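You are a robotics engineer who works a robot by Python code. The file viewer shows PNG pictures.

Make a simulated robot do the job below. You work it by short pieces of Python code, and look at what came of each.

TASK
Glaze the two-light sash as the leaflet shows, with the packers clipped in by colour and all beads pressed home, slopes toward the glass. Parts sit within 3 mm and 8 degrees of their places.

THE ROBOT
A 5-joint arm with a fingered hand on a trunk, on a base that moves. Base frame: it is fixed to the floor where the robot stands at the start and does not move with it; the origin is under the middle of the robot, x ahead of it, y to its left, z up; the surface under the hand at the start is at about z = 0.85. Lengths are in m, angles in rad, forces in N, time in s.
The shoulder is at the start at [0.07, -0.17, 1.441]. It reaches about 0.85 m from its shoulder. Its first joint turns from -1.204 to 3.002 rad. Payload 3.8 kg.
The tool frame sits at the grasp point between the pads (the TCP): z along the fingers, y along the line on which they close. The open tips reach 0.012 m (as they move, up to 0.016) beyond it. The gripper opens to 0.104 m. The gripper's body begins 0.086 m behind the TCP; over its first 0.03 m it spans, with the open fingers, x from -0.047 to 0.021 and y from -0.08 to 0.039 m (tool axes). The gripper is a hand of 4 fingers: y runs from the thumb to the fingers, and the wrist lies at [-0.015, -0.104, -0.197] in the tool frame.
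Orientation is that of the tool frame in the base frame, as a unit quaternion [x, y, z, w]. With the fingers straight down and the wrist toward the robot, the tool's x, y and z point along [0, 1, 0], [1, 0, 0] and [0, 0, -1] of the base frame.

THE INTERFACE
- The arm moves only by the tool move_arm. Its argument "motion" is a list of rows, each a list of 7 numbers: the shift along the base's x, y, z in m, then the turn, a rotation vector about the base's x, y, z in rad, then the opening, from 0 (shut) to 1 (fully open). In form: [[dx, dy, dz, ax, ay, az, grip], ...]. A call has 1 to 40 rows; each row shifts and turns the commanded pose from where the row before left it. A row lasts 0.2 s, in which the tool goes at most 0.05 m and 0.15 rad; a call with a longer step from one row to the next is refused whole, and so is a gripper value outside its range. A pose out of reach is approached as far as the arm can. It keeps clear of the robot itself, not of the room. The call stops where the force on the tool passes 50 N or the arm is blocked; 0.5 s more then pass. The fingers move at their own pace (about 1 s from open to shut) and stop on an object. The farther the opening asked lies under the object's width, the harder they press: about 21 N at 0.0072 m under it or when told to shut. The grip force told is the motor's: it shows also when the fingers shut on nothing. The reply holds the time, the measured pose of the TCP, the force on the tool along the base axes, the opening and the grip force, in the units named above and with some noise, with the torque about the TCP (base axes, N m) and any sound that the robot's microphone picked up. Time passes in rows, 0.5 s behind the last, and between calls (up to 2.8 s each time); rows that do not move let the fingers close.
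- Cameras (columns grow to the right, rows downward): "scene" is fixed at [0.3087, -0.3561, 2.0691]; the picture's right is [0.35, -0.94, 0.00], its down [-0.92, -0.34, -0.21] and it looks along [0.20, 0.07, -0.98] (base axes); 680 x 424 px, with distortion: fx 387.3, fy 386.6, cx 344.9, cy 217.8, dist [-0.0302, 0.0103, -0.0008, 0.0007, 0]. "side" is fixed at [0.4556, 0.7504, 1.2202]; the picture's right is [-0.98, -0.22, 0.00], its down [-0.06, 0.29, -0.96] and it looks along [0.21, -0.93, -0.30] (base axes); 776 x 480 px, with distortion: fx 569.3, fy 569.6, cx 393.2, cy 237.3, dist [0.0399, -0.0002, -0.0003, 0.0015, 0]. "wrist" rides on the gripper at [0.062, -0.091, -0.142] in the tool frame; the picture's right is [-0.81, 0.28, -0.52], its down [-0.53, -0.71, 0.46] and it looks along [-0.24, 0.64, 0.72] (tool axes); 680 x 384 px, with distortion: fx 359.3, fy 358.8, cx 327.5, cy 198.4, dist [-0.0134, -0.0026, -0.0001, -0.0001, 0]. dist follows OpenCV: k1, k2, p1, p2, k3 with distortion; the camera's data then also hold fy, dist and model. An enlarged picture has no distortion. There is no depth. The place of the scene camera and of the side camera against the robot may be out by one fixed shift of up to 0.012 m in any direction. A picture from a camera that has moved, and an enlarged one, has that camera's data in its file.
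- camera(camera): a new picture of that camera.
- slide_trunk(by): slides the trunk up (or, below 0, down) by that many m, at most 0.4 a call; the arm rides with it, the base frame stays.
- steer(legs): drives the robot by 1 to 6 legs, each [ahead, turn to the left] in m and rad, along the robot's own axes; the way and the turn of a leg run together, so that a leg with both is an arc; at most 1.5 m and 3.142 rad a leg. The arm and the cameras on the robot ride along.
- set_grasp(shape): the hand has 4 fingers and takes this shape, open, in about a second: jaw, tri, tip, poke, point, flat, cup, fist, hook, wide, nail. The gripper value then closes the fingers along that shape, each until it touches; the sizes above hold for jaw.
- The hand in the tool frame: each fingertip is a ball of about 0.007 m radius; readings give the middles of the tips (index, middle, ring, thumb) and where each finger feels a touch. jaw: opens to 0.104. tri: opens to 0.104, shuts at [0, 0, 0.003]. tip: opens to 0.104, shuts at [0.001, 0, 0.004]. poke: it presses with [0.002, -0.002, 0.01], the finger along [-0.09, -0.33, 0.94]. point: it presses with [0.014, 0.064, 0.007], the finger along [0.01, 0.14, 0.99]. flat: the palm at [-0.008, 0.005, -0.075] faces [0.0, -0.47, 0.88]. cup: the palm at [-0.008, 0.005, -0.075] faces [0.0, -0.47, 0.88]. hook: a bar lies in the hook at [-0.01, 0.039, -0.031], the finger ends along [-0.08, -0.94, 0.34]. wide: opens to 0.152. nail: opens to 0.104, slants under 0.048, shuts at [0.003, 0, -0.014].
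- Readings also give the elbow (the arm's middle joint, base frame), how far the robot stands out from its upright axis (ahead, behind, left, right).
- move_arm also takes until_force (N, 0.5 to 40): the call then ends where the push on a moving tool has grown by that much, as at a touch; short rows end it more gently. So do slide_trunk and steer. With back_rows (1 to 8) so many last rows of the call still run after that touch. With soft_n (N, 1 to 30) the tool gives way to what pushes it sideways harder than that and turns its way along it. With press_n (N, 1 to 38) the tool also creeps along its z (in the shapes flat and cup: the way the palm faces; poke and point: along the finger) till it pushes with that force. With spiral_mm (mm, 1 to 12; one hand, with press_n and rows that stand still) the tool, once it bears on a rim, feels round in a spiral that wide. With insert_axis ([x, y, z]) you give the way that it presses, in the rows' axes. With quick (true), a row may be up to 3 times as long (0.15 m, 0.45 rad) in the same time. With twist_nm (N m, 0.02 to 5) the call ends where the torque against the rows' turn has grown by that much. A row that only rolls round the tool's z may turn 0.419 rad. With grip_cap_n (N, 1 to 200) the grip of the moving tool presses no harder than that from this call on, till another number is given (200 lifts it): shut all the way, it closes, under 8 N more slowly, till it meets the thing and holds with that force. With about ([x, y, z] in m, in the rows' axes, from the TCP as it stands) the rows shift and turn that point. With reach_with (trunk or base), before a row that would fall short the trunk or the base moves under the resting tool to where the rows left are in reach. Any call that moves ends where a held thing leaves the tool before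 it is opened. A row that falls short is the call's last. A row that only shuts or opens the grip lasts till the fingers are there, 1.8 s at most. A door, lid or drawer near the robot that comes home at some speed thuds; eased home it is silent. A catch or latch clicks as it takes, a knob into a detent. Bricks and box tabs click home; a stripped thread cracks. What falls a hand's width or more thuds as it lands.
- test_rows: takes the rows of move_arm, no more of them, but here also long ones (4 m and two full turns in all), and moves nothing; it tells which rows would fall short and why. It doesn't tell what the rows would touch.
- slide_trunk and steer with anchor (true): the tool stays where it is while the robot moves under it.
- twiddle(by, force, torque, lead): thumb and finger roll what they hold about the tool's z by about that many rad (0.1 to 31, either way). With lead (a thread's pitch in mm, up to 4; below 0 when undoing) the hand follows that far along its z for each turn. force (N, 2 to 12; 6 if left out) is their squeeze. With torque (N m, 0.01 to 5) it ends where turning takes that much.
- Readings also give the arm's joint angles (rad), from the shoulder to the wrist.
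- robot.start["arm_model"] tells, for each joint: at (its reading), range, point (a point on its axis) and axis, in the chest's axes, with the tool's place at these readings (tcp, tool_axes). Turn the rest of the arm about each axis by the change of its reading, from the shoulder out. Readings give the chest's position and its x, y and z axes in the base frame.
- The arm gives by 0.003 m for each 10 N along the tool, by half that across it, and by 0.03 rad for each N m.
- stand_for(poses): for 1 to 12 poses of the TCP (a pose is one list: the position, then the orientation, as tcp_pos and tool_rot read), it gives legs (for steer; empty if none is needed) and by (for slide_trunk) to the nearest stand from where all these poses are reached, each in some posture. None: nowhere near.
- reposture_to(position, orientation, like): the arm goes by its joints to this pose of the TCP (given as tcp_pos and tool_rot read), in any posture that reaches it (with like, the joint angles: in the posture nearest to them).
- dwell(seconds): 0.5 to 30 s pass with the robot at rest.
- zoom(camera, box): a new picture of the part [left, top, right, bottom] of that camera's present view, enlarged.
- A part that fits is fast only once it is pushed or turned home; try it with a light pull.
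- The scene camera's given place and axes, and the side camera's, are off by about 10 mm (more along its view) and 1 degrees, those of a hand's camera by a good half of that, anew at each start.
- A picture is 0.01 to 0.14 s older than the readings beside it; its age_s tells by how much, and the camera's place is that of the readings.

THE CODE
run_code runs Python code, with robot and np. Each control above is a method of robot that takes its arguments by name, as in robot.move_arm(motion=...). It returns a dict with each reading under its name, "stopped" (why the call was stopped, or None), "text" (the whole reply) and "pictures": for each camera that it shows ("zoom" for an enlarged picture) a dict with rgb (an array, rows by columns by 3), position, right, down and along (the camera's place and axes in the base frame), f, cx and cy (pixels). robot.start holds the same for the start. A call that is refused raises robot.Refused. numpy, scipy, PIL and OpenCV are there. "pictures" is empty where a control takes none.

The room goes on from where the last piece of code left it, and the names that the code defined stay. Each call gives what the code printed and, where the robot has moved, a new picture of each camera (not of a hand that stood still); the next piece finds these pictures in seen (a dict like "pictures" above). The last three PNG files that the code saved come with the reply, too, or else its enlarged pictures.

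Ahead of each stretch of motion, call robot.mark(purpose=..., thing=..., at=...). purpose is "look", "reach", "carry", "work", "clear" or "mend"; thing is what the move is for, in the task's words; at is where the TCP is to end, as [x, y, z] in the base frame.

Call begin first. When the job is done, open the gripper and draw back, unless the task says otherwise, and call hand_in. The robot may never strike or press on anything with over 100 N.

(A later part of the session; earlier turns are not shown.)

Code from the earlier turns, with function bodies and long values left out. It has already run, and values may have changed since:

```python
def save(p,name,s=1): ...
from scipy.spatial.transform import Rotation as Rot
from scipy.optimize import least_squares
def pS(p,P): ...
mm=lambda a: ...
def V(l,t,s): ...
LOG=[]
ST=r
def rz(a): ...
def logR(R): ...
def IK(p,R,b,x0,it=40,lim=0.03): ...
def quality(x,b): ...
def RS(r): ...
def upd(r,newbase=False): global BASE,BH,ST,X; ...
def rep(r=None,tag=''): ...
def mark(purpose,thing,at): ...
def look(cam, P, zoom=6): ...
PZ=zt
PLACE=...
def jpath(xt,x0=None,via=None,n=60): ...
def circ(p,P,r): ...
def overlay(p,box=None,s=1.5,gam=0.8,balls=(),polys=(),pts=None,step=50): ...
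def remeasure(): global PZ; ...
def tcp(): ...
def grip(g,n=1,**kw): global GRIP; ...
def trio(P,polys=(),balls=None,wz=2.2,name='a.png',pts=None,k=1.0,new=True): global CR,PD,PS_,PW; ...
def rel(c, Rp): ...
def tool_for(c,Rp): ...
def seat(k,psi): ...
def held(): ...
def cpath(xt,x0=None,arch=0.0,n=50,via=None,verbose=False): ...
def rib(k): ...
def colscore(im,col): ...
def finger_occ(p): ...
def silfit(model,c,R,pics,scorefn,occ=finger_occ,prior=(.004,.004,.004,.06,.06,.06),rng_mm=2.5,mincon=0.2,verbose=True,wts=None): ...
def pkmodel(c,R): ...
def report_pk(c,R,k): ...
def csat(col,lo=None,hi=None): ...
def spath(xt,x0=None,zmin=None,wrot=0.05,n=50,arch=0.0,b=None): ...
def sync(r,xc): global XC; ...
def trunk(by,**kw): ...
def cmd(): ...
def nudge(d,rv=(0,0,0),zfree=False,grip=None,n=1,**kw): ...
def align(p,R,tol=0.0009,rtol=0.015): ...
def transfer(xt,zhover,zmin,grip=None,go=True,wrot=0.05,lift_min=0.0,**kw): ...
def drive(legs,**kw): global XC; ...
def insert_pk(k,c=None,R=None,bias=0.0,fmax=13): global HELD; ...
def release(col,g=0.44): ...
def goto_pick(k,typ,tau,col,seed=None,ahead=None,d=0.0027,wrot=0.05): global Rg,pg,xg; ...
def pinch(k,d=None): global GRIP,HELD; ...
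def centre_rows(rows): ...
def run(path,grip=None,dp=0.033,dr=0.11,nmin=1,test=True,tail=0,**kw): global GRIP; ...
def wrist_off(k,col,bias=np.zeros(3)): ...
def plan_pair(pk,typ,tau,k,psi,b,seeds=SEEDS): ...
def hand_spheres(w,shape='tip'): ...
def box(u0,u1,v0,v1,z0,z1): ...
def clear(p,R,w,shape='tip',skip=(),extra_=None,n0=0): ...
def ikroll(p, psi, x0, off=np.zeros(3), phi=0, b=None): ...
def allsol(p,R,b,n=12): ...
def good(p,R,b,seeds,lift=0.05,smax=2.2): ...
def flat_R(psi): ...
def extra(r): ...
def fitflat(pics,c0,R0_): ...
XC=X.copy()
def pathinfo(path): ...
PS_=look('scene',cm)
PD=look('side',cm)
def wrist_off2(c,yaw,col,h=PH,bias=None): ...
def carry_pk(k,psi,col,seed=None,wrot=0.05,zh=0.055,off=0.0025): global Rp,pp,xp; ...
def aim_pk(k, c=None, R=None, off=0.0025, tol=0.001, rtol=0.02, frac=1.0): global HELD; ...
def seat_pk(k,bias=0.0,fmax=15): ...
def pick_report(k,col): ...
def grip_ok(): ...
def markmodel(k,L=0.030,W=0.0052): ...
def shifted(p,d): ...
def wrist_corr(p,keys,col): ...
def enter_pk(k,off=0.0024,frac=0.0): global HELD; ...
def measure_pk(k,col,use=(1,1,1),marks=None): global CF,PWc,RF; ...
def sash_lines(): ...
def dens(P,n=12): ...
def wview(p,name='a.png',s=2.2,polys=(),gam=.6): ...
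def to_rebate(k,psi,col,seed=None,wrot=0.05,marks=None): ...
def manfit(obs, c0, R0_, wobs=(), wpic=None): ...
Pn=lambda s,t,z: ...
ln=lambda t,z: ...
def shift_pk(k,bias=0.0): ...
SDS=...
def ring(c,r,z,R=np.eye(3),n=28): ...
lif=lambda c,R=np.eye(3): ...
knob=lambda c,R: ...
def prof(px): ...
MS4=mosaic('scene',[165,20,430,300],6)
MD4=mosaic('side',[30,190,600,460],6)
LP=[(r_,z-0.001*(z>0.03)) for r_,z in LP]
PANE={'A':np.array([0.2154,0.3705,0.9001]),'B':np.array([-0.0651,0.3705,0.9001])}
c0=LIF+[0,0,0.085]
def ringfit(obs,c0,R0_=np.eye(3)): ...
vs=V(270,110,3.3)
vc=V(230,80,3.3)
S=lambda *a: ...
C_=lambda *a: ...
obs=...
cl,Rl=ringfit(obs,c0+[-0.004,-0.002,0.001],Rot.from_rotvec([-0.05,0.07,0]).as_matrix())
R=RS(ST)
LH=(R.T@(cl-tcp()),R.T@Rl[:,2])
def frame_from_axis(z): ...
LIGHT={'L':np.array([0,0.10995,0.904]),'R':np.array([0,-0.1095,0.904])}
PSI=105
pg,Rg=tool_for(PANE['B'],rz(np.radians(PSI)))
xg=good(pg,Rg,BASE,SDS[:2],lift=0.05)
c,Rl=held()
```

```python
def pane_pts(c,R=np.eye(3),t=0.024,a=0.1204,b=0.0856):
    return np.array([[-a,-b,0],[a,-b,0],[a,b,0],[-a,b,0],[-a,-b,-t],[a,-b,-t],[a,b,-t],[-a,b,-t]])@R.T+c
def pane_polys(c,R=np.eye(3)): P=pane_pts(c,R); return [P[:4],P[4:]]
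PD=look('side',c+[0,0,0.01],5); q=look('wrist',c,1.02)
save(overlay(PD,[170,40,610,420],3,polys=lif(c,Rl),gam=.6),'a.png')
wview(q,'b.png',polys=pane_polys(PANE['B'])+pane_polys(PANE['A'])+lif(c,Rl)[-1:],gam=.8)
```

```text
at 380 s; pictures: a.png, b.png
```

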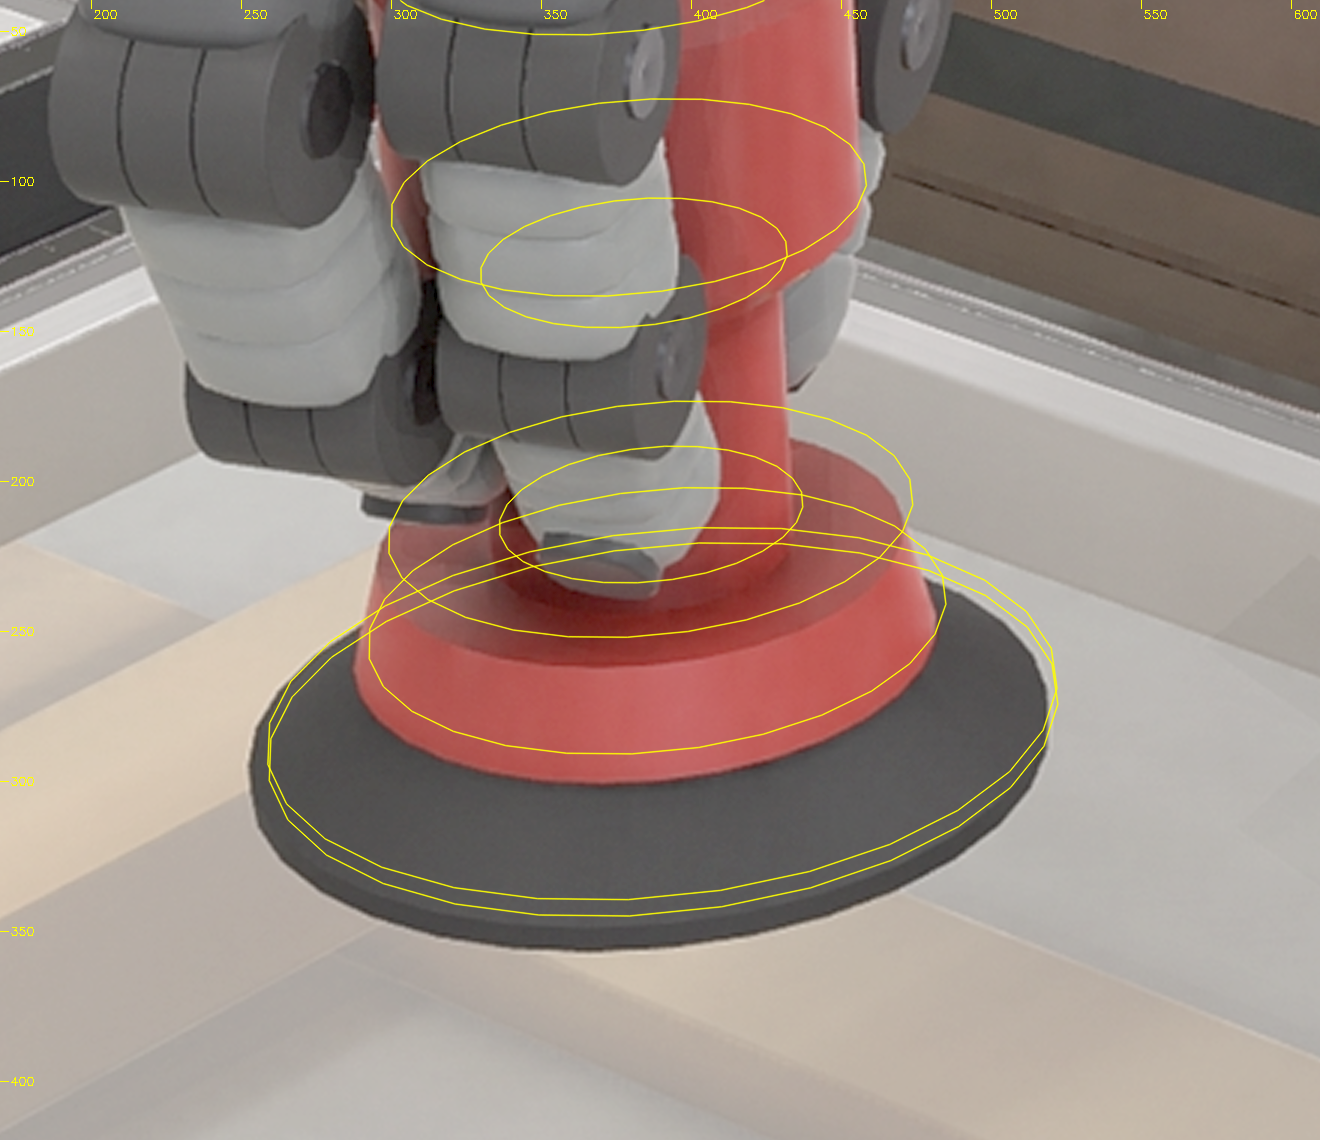

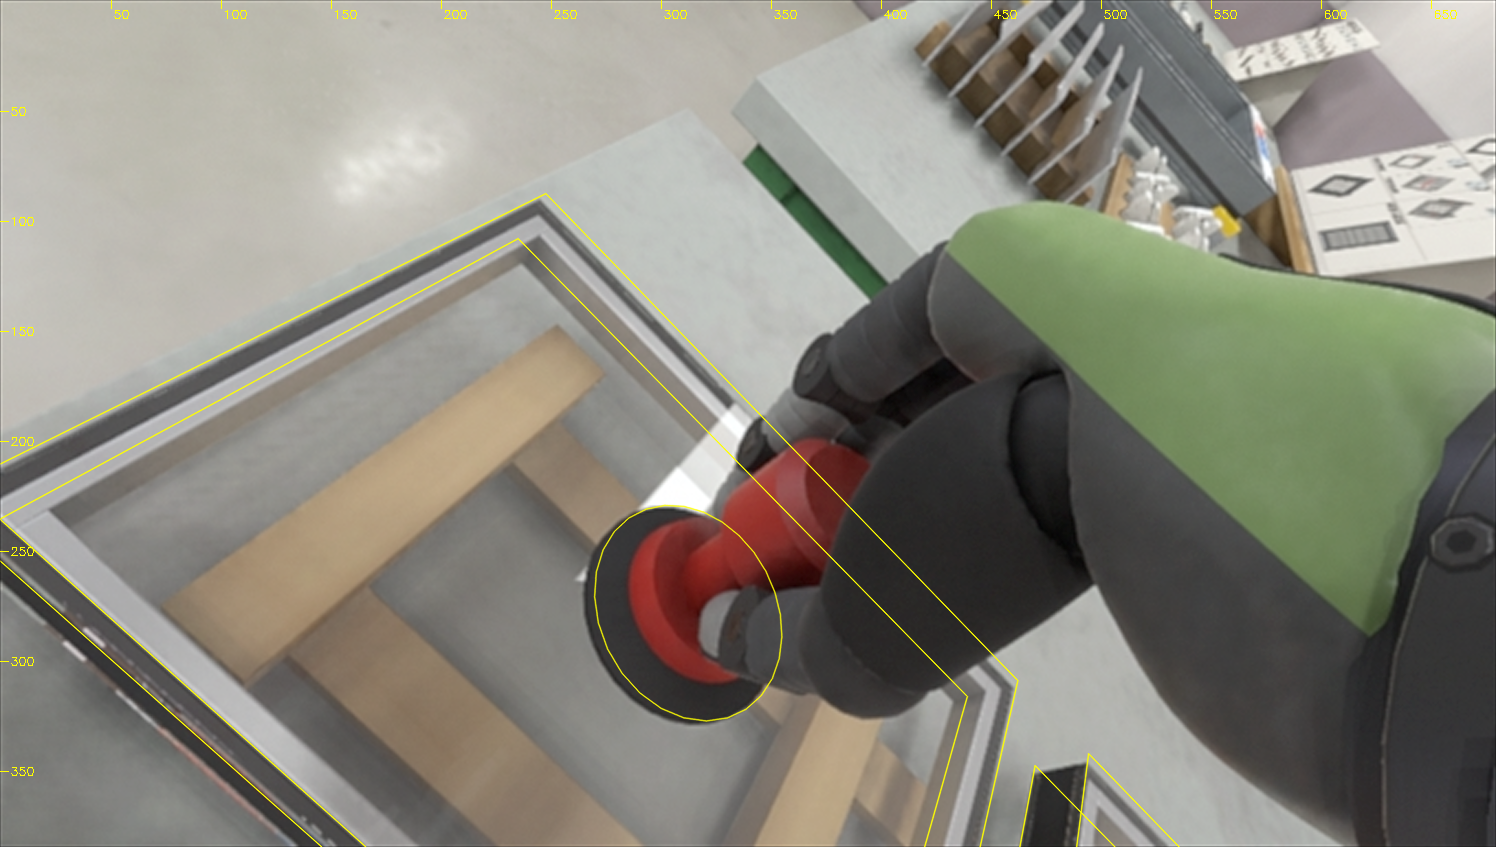

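```python
mark('work','suction lifter on the pane',tcp()-[0,0,0.012])
r=trunk(-0.018,until_force=16); rep(); print(r['text'])
c,Rl=held(); print(mm(c))
PD=look('side',c+[0,0,0.01],5); save(overlay(PD,[170,40,610,420],2.4,polys=lif(PANE['B']),gam=.6),'a.png')
```

```text
t 381.3 tcp [-64.5 373.5 932.5] fk [-65.  373.7 932.8] F [ 1.8 -1.5  1.9] w 0.0142 g 20.8 zc 1.3722 the force on the tool changed by as much as was asked; the commanded pose is now the measured one {'touch': [[0.0065, 0.009, 0.0014], [-0.0056, 0.0064, 0.0036], None, [0.0018, -0.0146, -0.0014]]}
time_s: 381.3
tcp_pos: [0.687, 0.2142, 0.9325]
tool_rot: [0.08, 0.996, 0.034, 0.028]
contact_force: [1.0, -2.1, 1.9]
torque: [-0.01, 0.0, -0.01]
gripper_width: 0.0142
finger_force: 20.8
shape: tri
fingertips: [[0.0086, 0.0105, 0.0041], [-0.008, 0.0095, 0.0031], [-0.0251, -0.0045, -0.0655], [0.0003, -0.018, 0.0022]]
touch: [[0.0065, 0.009, 0.0014], [-0.0056, 0.0064, 0.0036], -, [0.0018, -0.0146, -0.0014]]
joint angles: [-0.89, 1.351, 0.0, 2.142, 0.0, -0.442, 1.129]
elbow: [0.7157, -0.12, 1.3012]
trunk travel left (down, up): [-0.825, 0.115]
robot x, y, heading: [0.2427, 0.0454, 1.16]
stands out: [0.376, 0.272, 0.309, 0.575]
chest position: [0.2427, 0.05, 1.3725]
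chest axes: [[0.3992, 0.9169, 0.0009], [-0.9169, 0.3992, 0.0002], [-0.0002, -0.0009, 1.0]]
stops so far: 1, the hardest at 61 N
stopped: the force on the tool changed by as much as was asked; the commanded pose is now the measured one
[-65.  371.6 900.1]
at 381 s; pictures: scene, wrist, side, a.png
```

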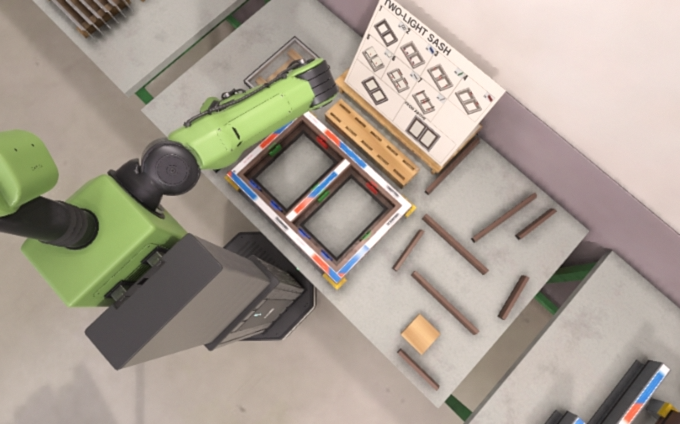

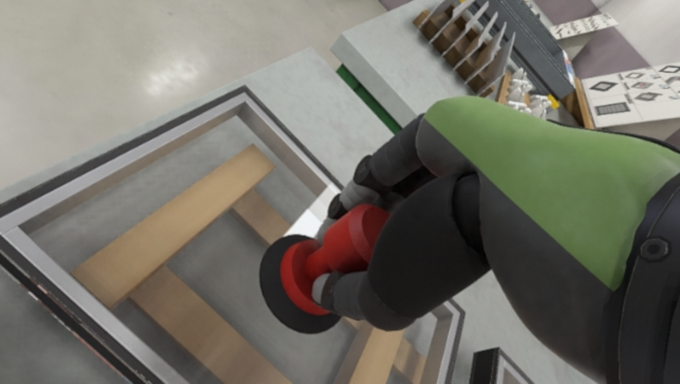

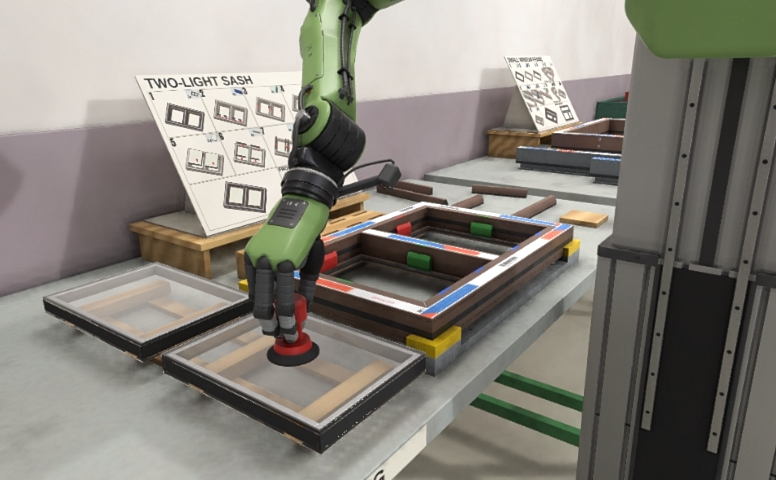

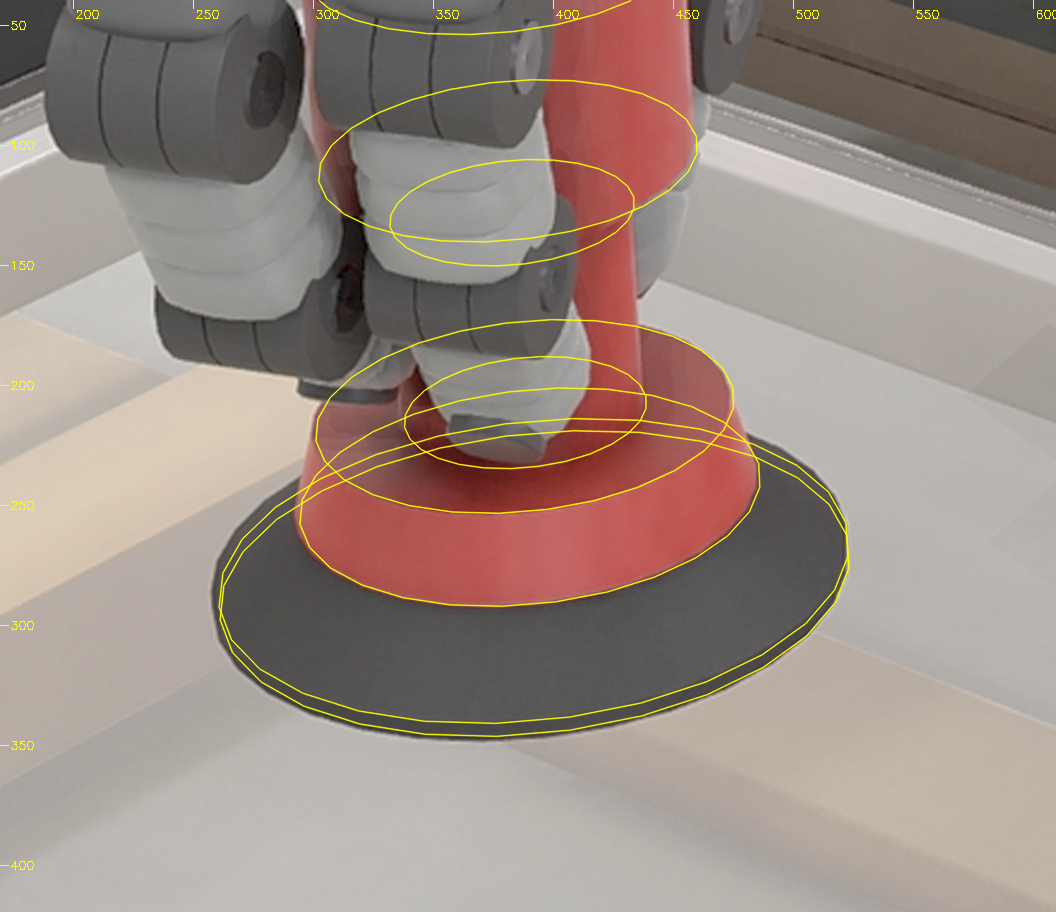

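```python
PH0=rel(PANE['B'],np.eye(3))
mark('carry','pane',LIGHT['L']+[0,0,0.033])
r=trunk(0.013,until_force=25); rep(); print(r['torque'],r['fingertips'])
PD=look('side',[-0.186,0.456,0.89],4); save(overlay(PD,[0,0,776,480],1.8,polys=pane_polys(PANE['B']),gam=.6),'a.png')
```

```text
t 382.6 tcp [-62.9 371.9 942.8] fk [-63.4 371.9 942.8] F [-0.6  0.9 -9.7] w 0.0138 g 21.2 zc 1.3848  {'touch': [[0.0082, 0.0107, 0.0], [-0.0048, 0.0074, 0.0024], None, [0.0008, -0.0146, -0.0012]]}
[0.05, -0.03, 0.01] [[0.0091, 0.0118, 0.004], [-0.008, 0.0095, 0.0031], [-0.0251, -0.0045, -0.0655], [0.001, -0.0171, 0.0022]]
at 383 s; pictures: scene, wrist, side, a.png
```

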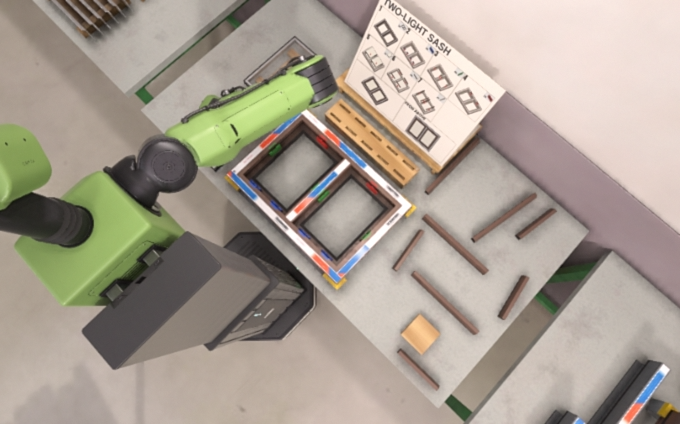

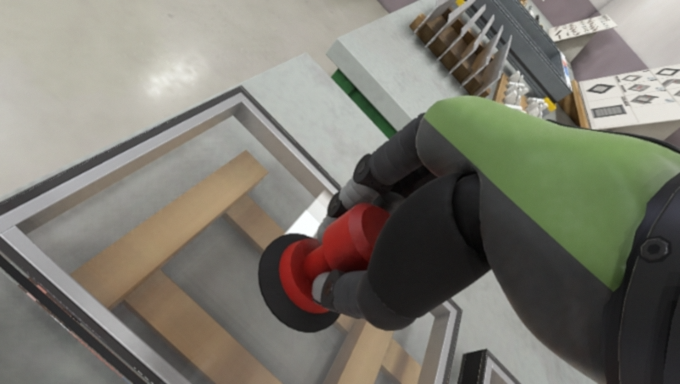

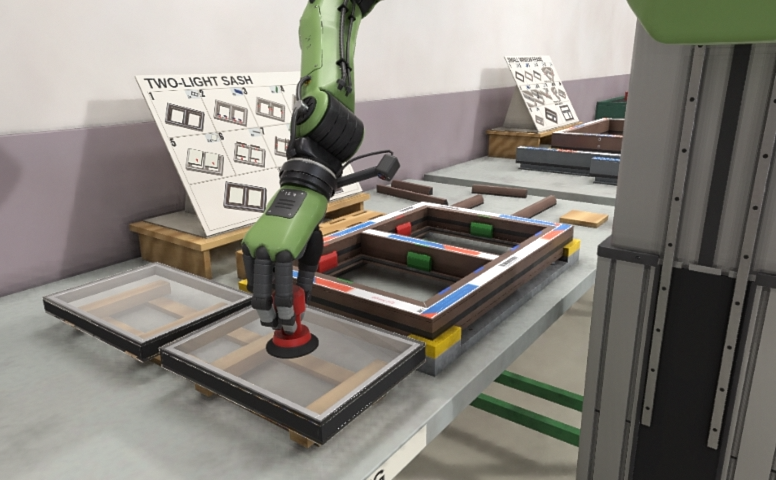

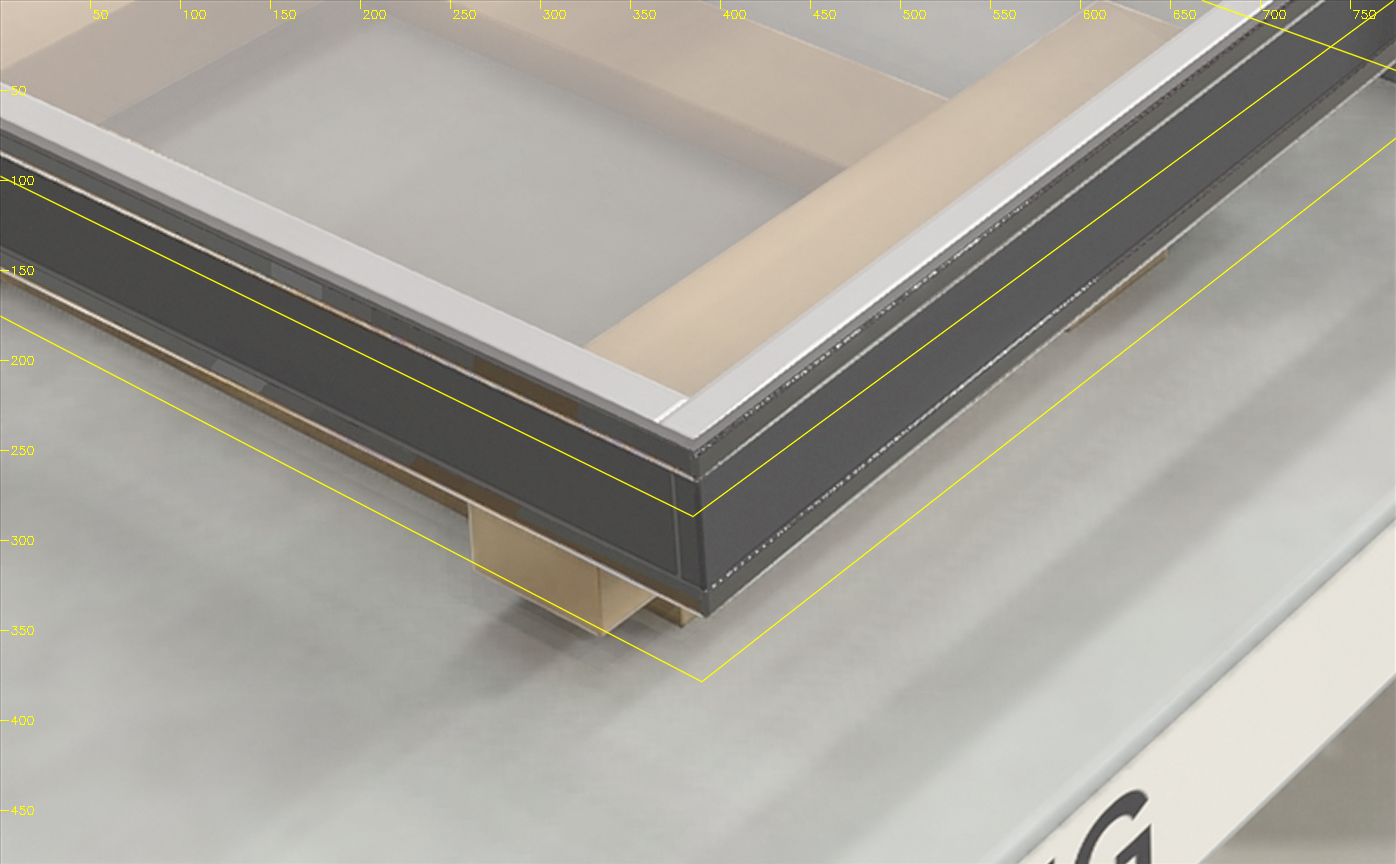

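```python
def sync(r,xc):
    global XC
    F=np.linalg.norm(np.array(r['contact_force'])-LOAD)
    if r['stopped'] or 'out of reach' in r['text']: XC=X.copy()
    elif F<2.5 and not LOAD.any(): XC=xc+0.45*(X-xc)
    else: XC=xc.copy()
LOAD=np.array([0,0,-9.])
trunk(1.460-XC[5]); rep()
XCk=XC.copy(); r=drive([[-0.22-BASE[1],0]]); XC=XCk
HELD=PH0; cp,Rp=held(); print(mm(cp),np.degrees(logR(Rp)))
def pane_look(cp,Rp,name='a.png'):
    global PZ
    P=pane_pts(cp,Rp); PZ={}; ims=[]
    for cam,i in(('side',0),('side',2),('side',3),('scene',0),('scene',2),('scene',3)):
        p=look(cam,P[i]-[0,0,.005]); u,v=pS(p,P[i])[0]; s=2.5 if cam=='side' else 4; h=int(250/s); bx=[int(u)-h,int(v)-h+int(h*.3)*(cam=='side'),int(u)+h,int(v)+h+int(h*.3)*(cam=='side')]
        PZ[cam,i]=(p,V(bx[0],bx[1],s)); ims.append(overlay(p,bx,s=s,polys=[dens(Q,1) for Q in pane_polys(cp,Rp)],gam=.6,step=20)[:496,:496])
    save(np.vstack([np.hstack(ims[:3]),np.hstack(ims[3:])]),name)
pane_look(cp,Rp)
```

```text
t 384.0 tcp [ -62.2  373.1 1021.1] fk [ -63.2  372.9 1020.9] F [ -1.   0. -10.] w 0.0135 g 21.2 zc 1.4618  {'touch': [[0.0074, 0.0099, 0.0001], [-0.0078, 0.0057, 0.0018], None, [0.0014, -0.0142, -0.0024]]}
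base [-0.4019 -0.2278] 90.6
 t 385.8 tcp [ -64.1  100.4 1021.4] fk [ -63.7  100.3 1020.9] F [ 0.3 -1.4 -9.7] w 0.0129 g 20.7 zc 1.4622  {'touch': [[0.0072, 0.0106, -0.0017], [-0.0068, 0.0057, 0.0036], None, [0.0005, -0.0146, -0.0016]]}
[-64.3  97.2 988.6] [-0.043   0.0888  0.4604]
at 386 s; pictures: scene, wrist, side, a.png
```

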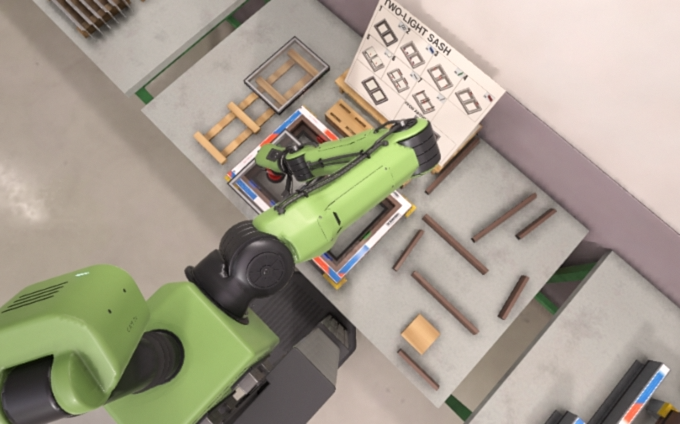

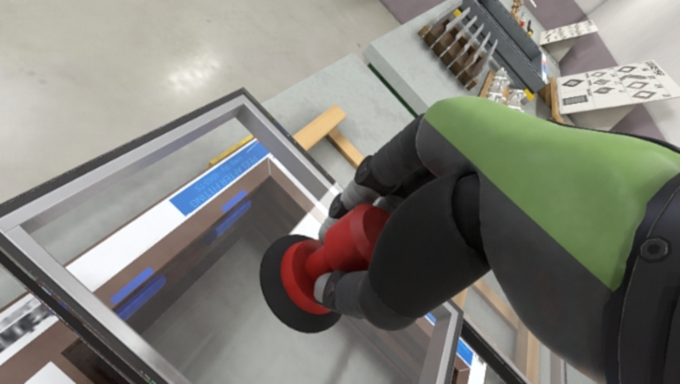

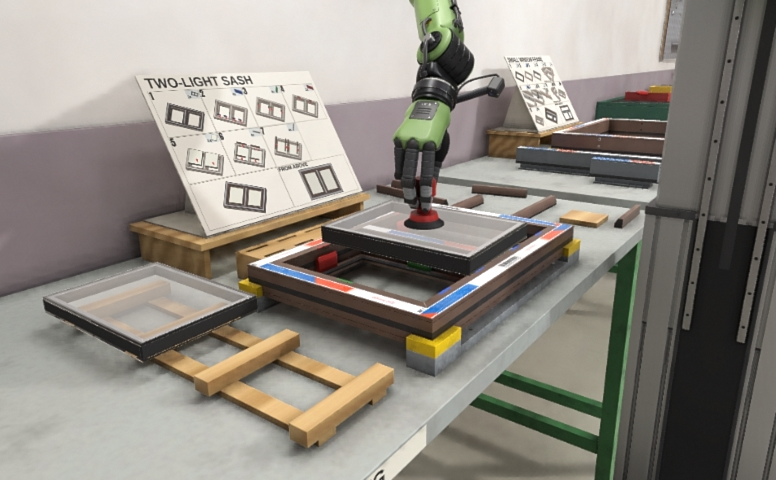

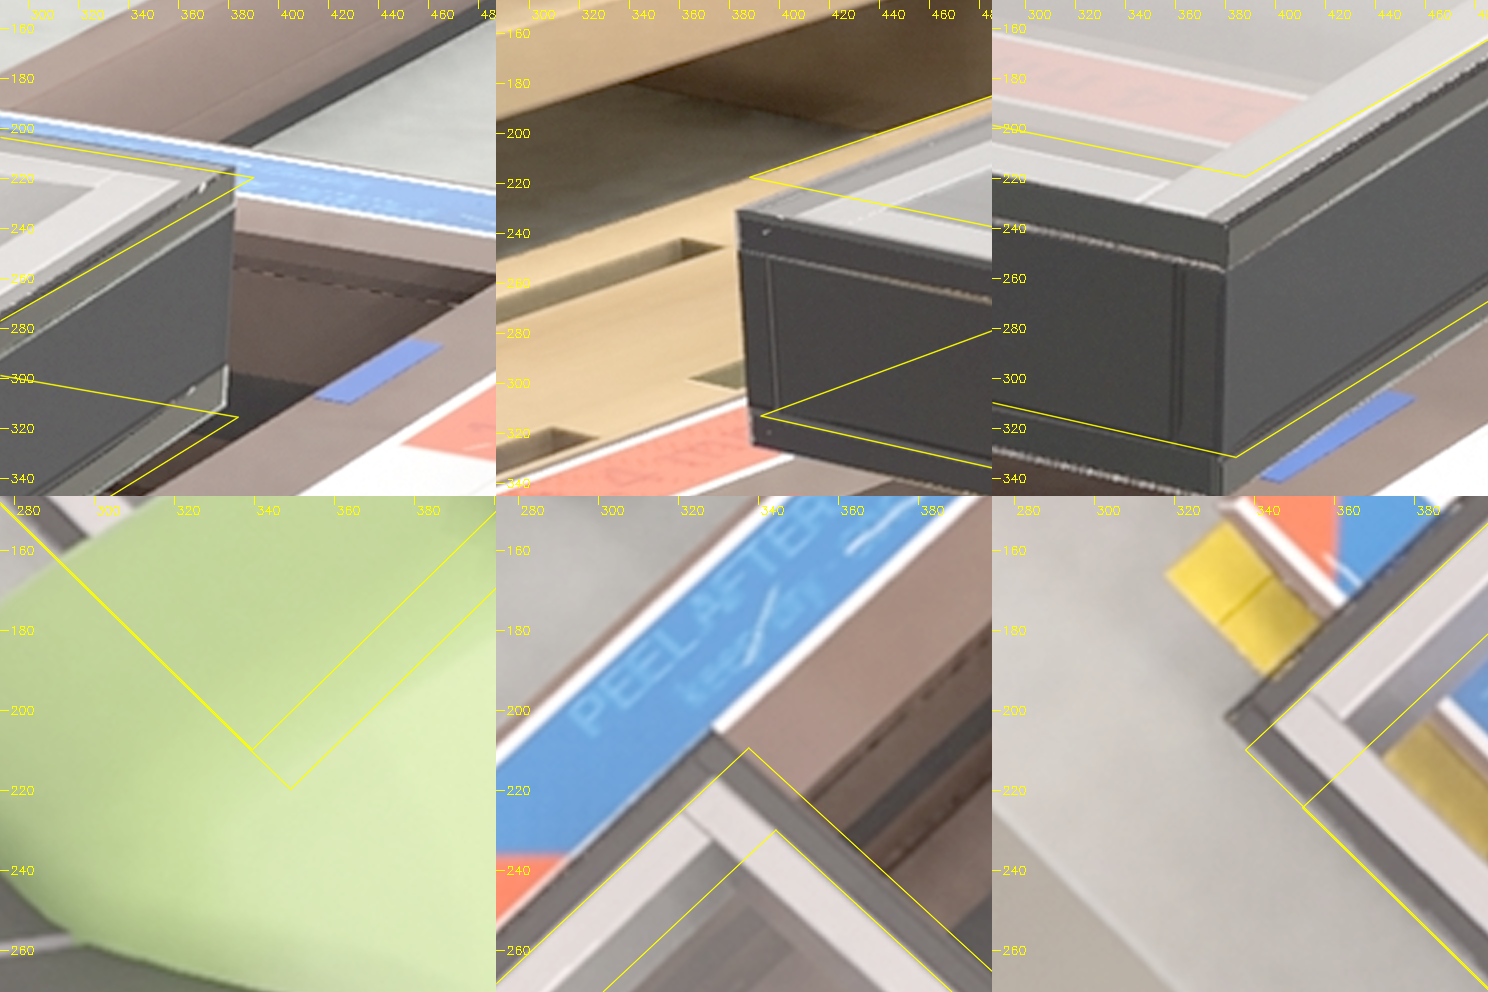

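```python
def pane_fit(picks,cp,Rp):
    L=pane_pts(np.zeros(3)); obs=[]
    for (cam,i,j),(x,y) in picks.items():
        p,v=PZ[cam,i]; obs.append((p,L[j],v(x%496,y%496)))
    c,R=manfit(obs,cp,Rp); print('pane',mm(c),'rot',np.degrees(logR(R)).round(2)); return c,R
cp,Rp=pane_fit({('side',0,0):(236,166),('side',0,4):(228,405),('side',2,2):(736,211),('side',2,6):(751,445),('side',3,3):(1229,225),('scene',2,2):(712,731),('scene',3,3):(1224,717)},cp,Rp)
print({k:mm(np.array(v)) for k,v in PLACE.items()})
```

```text
res [ 0.8 -0.   0.3  0.  -1.3 -0.2 -1.2  0.1 -0.6 -0.2  1.   0.4 -1.   1.7] cam shift [0. 0. 0.]
pane [-65.3 102.3 988.9] rot [-1.64  0.01  0.33]
{'b1': array([-124.6,  158. ]), 'b2': array([-124.6,   61.8]), 'b3': array([-124.6,  -61.2]), 'b4': array([-124.6, -157.1]), 'g1': array([  0. , 199.9]), 'g2': array([ 0., 20.]), 'g3': array([  0. , -19.6]), 'g4': array([   0. , -199.4]), 'r1': array([124.6, 110. ]), 'r2': array([ 124.6, -109.5])}
at 386 s; pictures: none, as the robot has not moved
```

```python
def pane_fit(picks,cp,Rp,free=False,size=None):
    size=PSZ if size is None else size
    def f(x):
        R=Rot.from_rotvec(x[3:6]).as_matrix()@Rp; P=pane_pts(cp+x[:3],R,a=size[0]+x[6],b=size[1]+x[7]); r=[]
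        for (cam,i,j),(X_,Y_) in picks.items():
            p,v=PZ[cam,i]; r.append((pS(p,P[j])[0]-np.array(v(X_%496,Y_%496)).ravel())/circ(p,P[j],.001)[1])
        return np.concatenate(r+[x[6:]/(0.01 if free else 1e-6)])
    s=least_squares(f,np.zeros(8),x_scale=[.001]*3+[.02]*3+[.001]*2); x=s.x; c=cp+x[:3]; R=Rot.from_rotvec(x[3:6]).as_matrix()@Rp
    print('res',s.fun[:-2].round(1),'pane',mm(c),'rot',np.degrees(logR(R)).round(2),'size',mm(2*(size+x[6:]))); return c,R
PSZ=np.array([0.1204,0.0856])
pk={('side',0,0):(236,166),('side',0,4):(228,405),('side',2,2):(736,211),('side',2,6):(751,445),('side',3,3):(1229,225),('scene',2,2):(712,731),('scene',3,3):(1224,717)}
c2,R2=pane_fit(pk,cp,Rp,True)
PZ0=dict(PZ); ims=[]; P=pane_pts(PANE['A'])
for M,s in((MD4,2.5),(MS4,4)):
    for i in range(4):
        u,v=pS(M,P[i])[0]; h=int(180/s); ims.append(overlay(M,[int(u)-h,int(v)-h,int(u)+h,int(v)+h],s=s,polys=pane_polys(PANE['A']),gam=.6,step=20)[:360,:360])
save(np.vstack([np.hstack(ims[:4]),np.hstack(ims[4:])]),'a.png')
```

```text
res [ 0.2 -0.  -0.3 -0.  -0.5 -0.4 -0.4  0.  -1.3 -0.3 -0.1  1.  -0.5  1.2] pane [-65.6 102.1 989. ] rot [-1.58 -0.09  0.35] size [238.9 171.7]
at 386 s; pictures: a.png
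```

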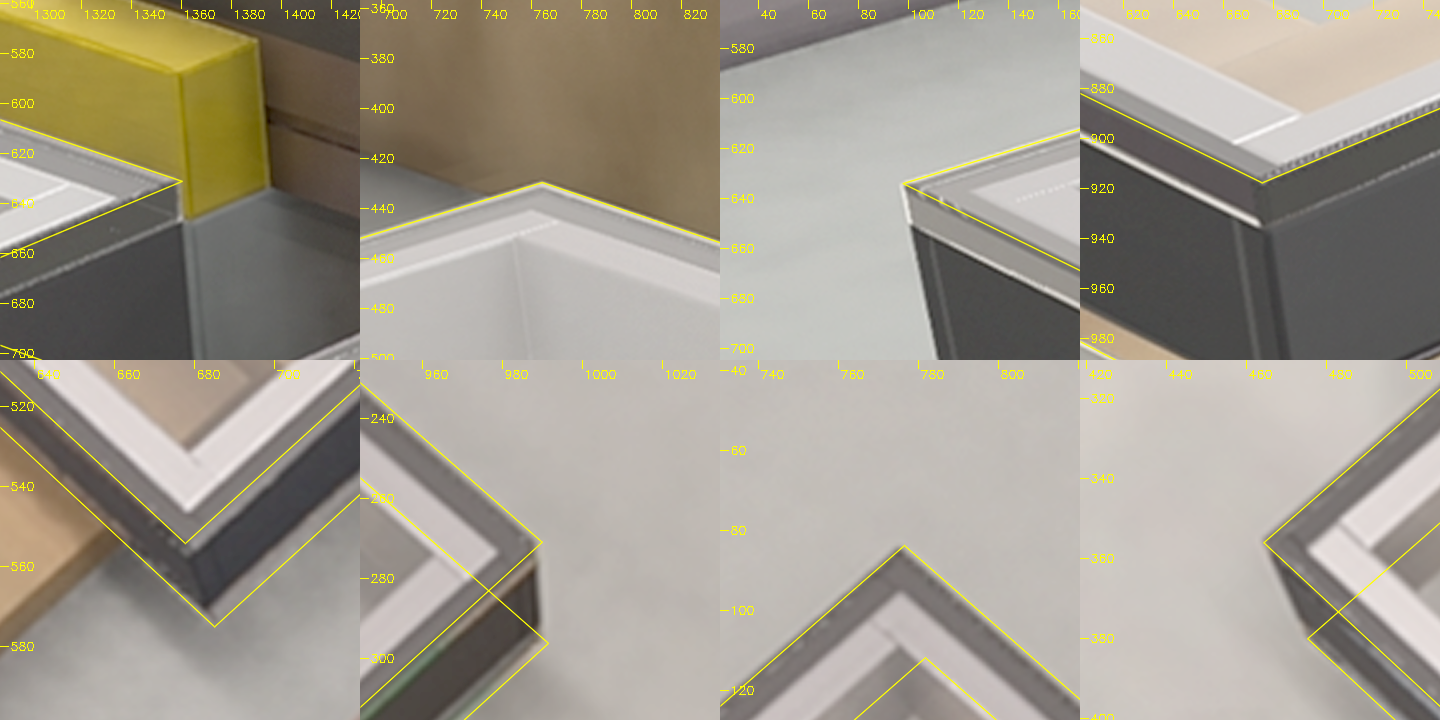

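```python
PSZ=np.array([0.1200,0.0855])
def pane_pts(c,R=np.eye(3),t=0.024,a=0.1200,b=0.0855):
    return np.array([[-a,-b,0],[a,-b,0],[a,b,0],[-a,b,0],[-a,-b,-t],[a,-b,-t],[a,b,-t],[-a,b,-t]])@R.T+c
def move_pane(cp,Rp,ct,Rtg=np.eye(3),n=1):
    # relative move of the commanded pose that takes the measured pane pose to the target (height free)
    dR=Rtg@Rp.T; p=tcp(); d=np.array(ct)+dR@(p-cp)-p; d[2]=0
    print('move',mm(d),np.degrees(logR(dR)).round(2))
    pc,Rc=cmd(); xt=IK(pc+d,dR@Rc,BASE,XC)[0]; path=spath(xt,XC,zmin=0.0) if np.linalg.norm(d)>0.02 else jpath(xt,XC,n=8)
    print(pathinfo(path)); return path
HELD=rel(c2,R2); path=move_pane(c2,R2,LIGHT['L'])
assert pathinfo(path)['zmin']>0.985
run(path,dp=0.014); rep()
cp,Rp=held(); trunk(0.9335-cp[2]); rep(); cp,Rp=held(); print(mm(cp),np.degrees(logR(Rp)))
pane_look(cp,Rp)
```

```text
move [65.6  6.9  0. ] [ 1.58  0.09 -0.35]
{'zmin': 0.991, 'zmax': 1.021, 'end': [1.1, 108.9, 991.0], 'clear': 0.193, 'tilt': 6.4, 'jump': 0.005}
   band -2.5..3.0 mm
 t 388.3 tcp [  1.5 109.4 990.7] fk [  2.3 107.7 991.5] F [-0.1 -0.4 -8.5] w 0.0121 g 20.6 zc 1.4637  {'touch': [[0.0061, 0.0105, -0.0008], [-0.0061, 0.0074, 0.0036], None, [-0.0002, -0.0151, -0.0024]]}
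 t 389.3 tcp [  1.  110.1 968.1] fk [  2.3 108.3 967.9] F [-0.7  0.8 -9.7] w 0.012 g 21.3 zc 1.4399  {'touch': [[0.0076, 0.0097, 0.001], [-0.0044, 0.0066, 0.0035], None, [0.0, -0.0161, -0.0029]]}
[ -0.  111.8 935.9] [-0.1248 -0.0439 -0.0956]
at 390 s; pictures: scene, wrist, side, a.png
```

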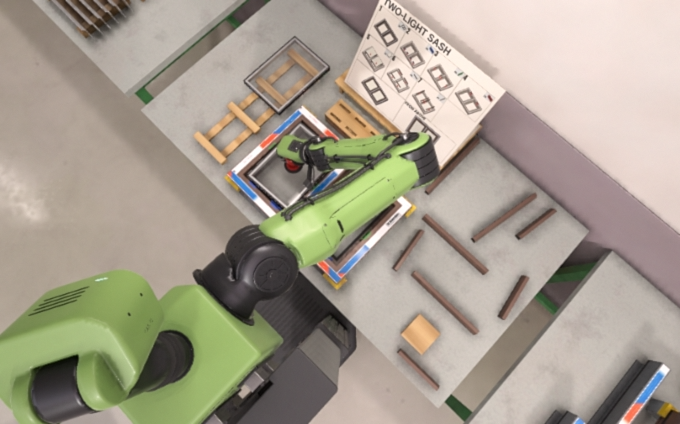

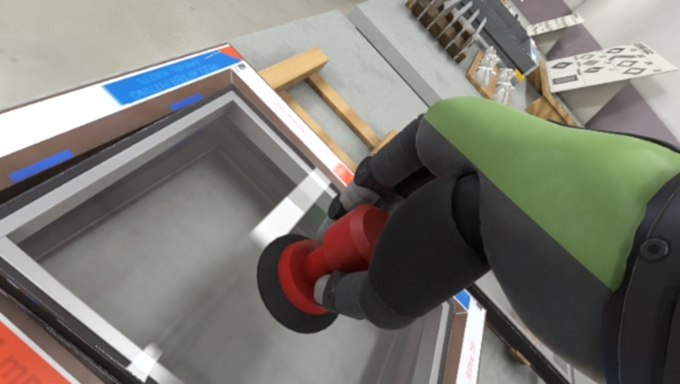

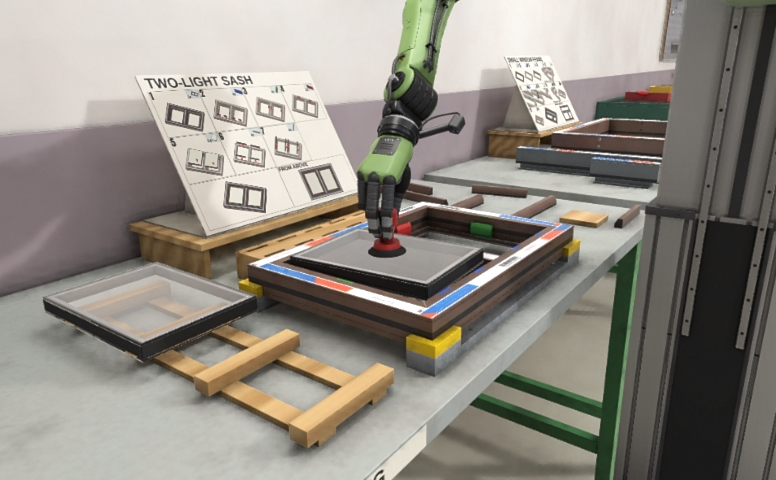

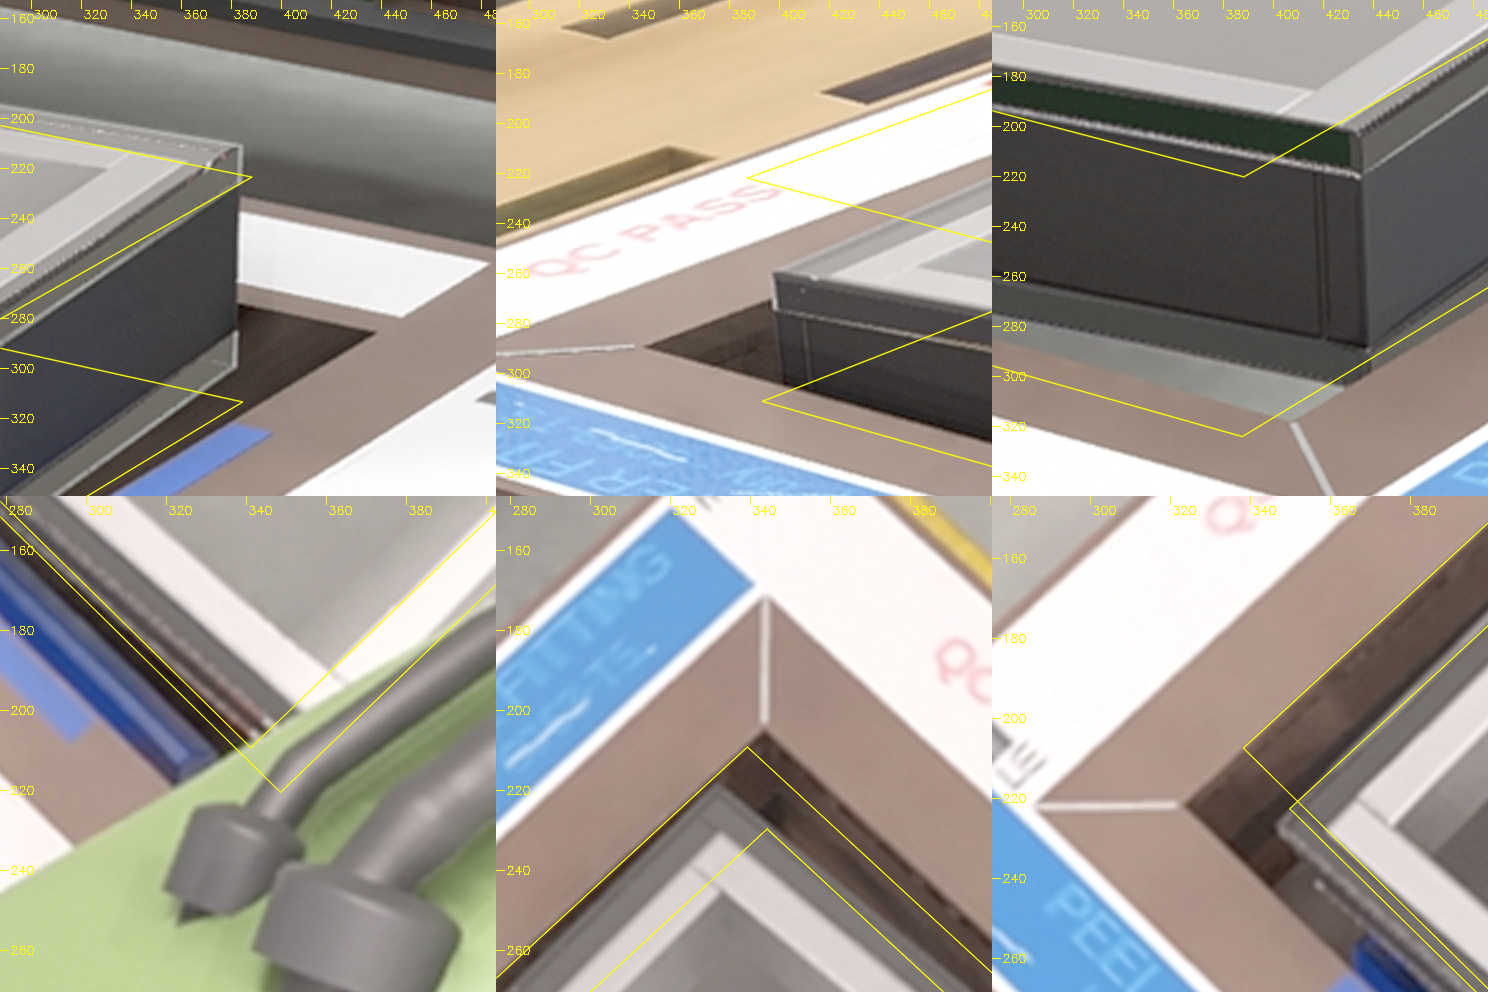

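```python
pk={('side',0,0):(242,146),('side',0,4):(237,365),('side',2,2):(774,272),('side',3,3):(1358,131),('side',3,7):(1371,378),('scene',2,2):(722,782),('scene',3,3):(1277,826)}
c3,R3=pane_fit(pk,cp,Rp); print(mm(pane_pts(c3,R3)))
print(ST['torque'],ST['fingertips'])
for l in LOG[-6:]: print(l['time_s'],l['contact_force'],l['torque'],l['gripper_width'],l['fingertips'][0],l['fingertips'][1],l['fingertips'][3])
c=c3; trio(c+[0,0,0.03],polys=lif(c3,R3),k=1.3,wz=1.6)
```

```text
res [ 0.5 -0.3  0.8  0.3 -1.  -0.1  0.  -0.7 -0.7  0.6 -0.6  0.4  0.8  0. ] pane [  1.2 107.1 931.2] rot [0.71 2.39 3.41] size [240. 171.]
[[-113.5   14.6  935. ]
 [ 125.9   28.9  925.1]
 [ 115.8  199.6  927.4]
 [-123.6  185.3  937.3]
 [-114.5   14.8  911. ]
 [ 124.9   29.2  901.1]
 [ 114.8  199.8  903.4]
 [-124.6  185.5  913.3]]
[0.02, 0.02, -0.02] [[0.009, 0.0104, 0.0041], [-0.008, 0.0095, 0.0033], [-0.0251, -0.0045, -0.0655], [0.0, -0.0179, 0.0031]]
381.3 [1.0, -2.1, 1.9] [-0.01, 0.0, -0.01] 0.0142 [0.0086, 0.0105, 0.0041] [-0.008, 0.0095, 0.0031] [0.0003, -0.018, 0.0022]
382.6 [-0.2, 1.1, -9.7] [0.05, -0.03, 0.01] 0.0138 [0.0091, 0.0118, 0.004] [-0.008, 0.0095, 0.0031] [0.001, -0.0171, 0.0022]
384.0 [-0.9, 0.4, -10.0] [0.04, 0.0, 0.0] 0.0135 [0.0092, 0.0117, 0.004] [-0.0107, 0.0095, 0.003] [-0.0001, -0.0177, 0.002]
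385.8 [-0.3, -1.4, -9.7] [0.05, -0.02, -0.05] 0.0129 [0.0077, 0.0115, 0.0043] [-0.0107, 0.0095, 0.003] [-0.0001, -0.0177, 0.002]
388.3 [-0.2, -0.3, -8.5] [0.0, -0.02, -0.01] 0.0121 [0.009, 0.0104, 0.0041] [-0.008, 0.0095, 0.0033] [-0.0013, -0.0178, 0.002]
389.3 [-0.3, 1.0, -9.7] [0.02, 0.02, -0.02] 0.012 [0.009, 0.0104, 0.0041] [-0.008, 0.0095, 0.0033] [0.0, -0.0179, 0.0031]
at 390 s; pictures: a.png
```

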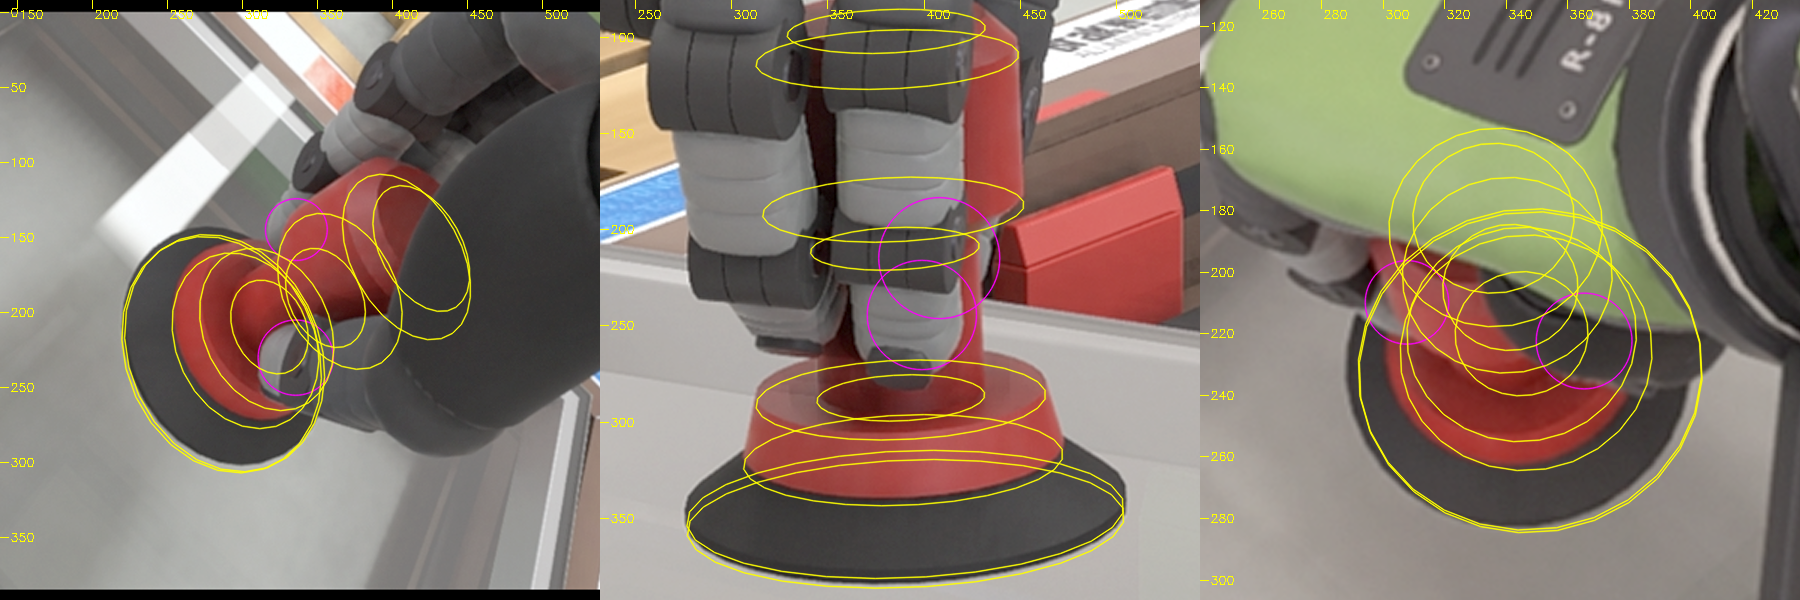

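```python
HELD=rel(c3,R3); path=move_pane(c3,R3,LIGHT['L'])
run(path,nmin=6,tail=1); rep(); cp,Rp=held(); print(mm(cp),np.degrees(logR(Rp)))
pane_look(cp,Rp)
```

```text
move [-2.6  3.3  0. ] [-0.71 -2.39 -3.41]
{'zmin': 0.965, 'zmax': 0.972, 'end': [-2.1, 114.7, 971.6], 'clear': 0.167, 'tilt': 6.9, 'jump': 0.02}
   band -4.0..3.5 mm
 t 391.3 tcp [ -0.8 112.9 971.1] fk [ -1.  111.6 972. ] F [ -0.3  -0.3 -10.7] w 0.0119 g 20.7 zc 1.4383  {'touch': [[0.0081, 0.0087, 0.0], [-0.0051, 0.0067, 0.0028], None, [0.0012, -0.015, -0.0027]]}
[ -0.2 109.6 934.8] [-0.0438  0.3458  0.0626]
at 391 s; pictures: scene, wrist, side, a.png
```

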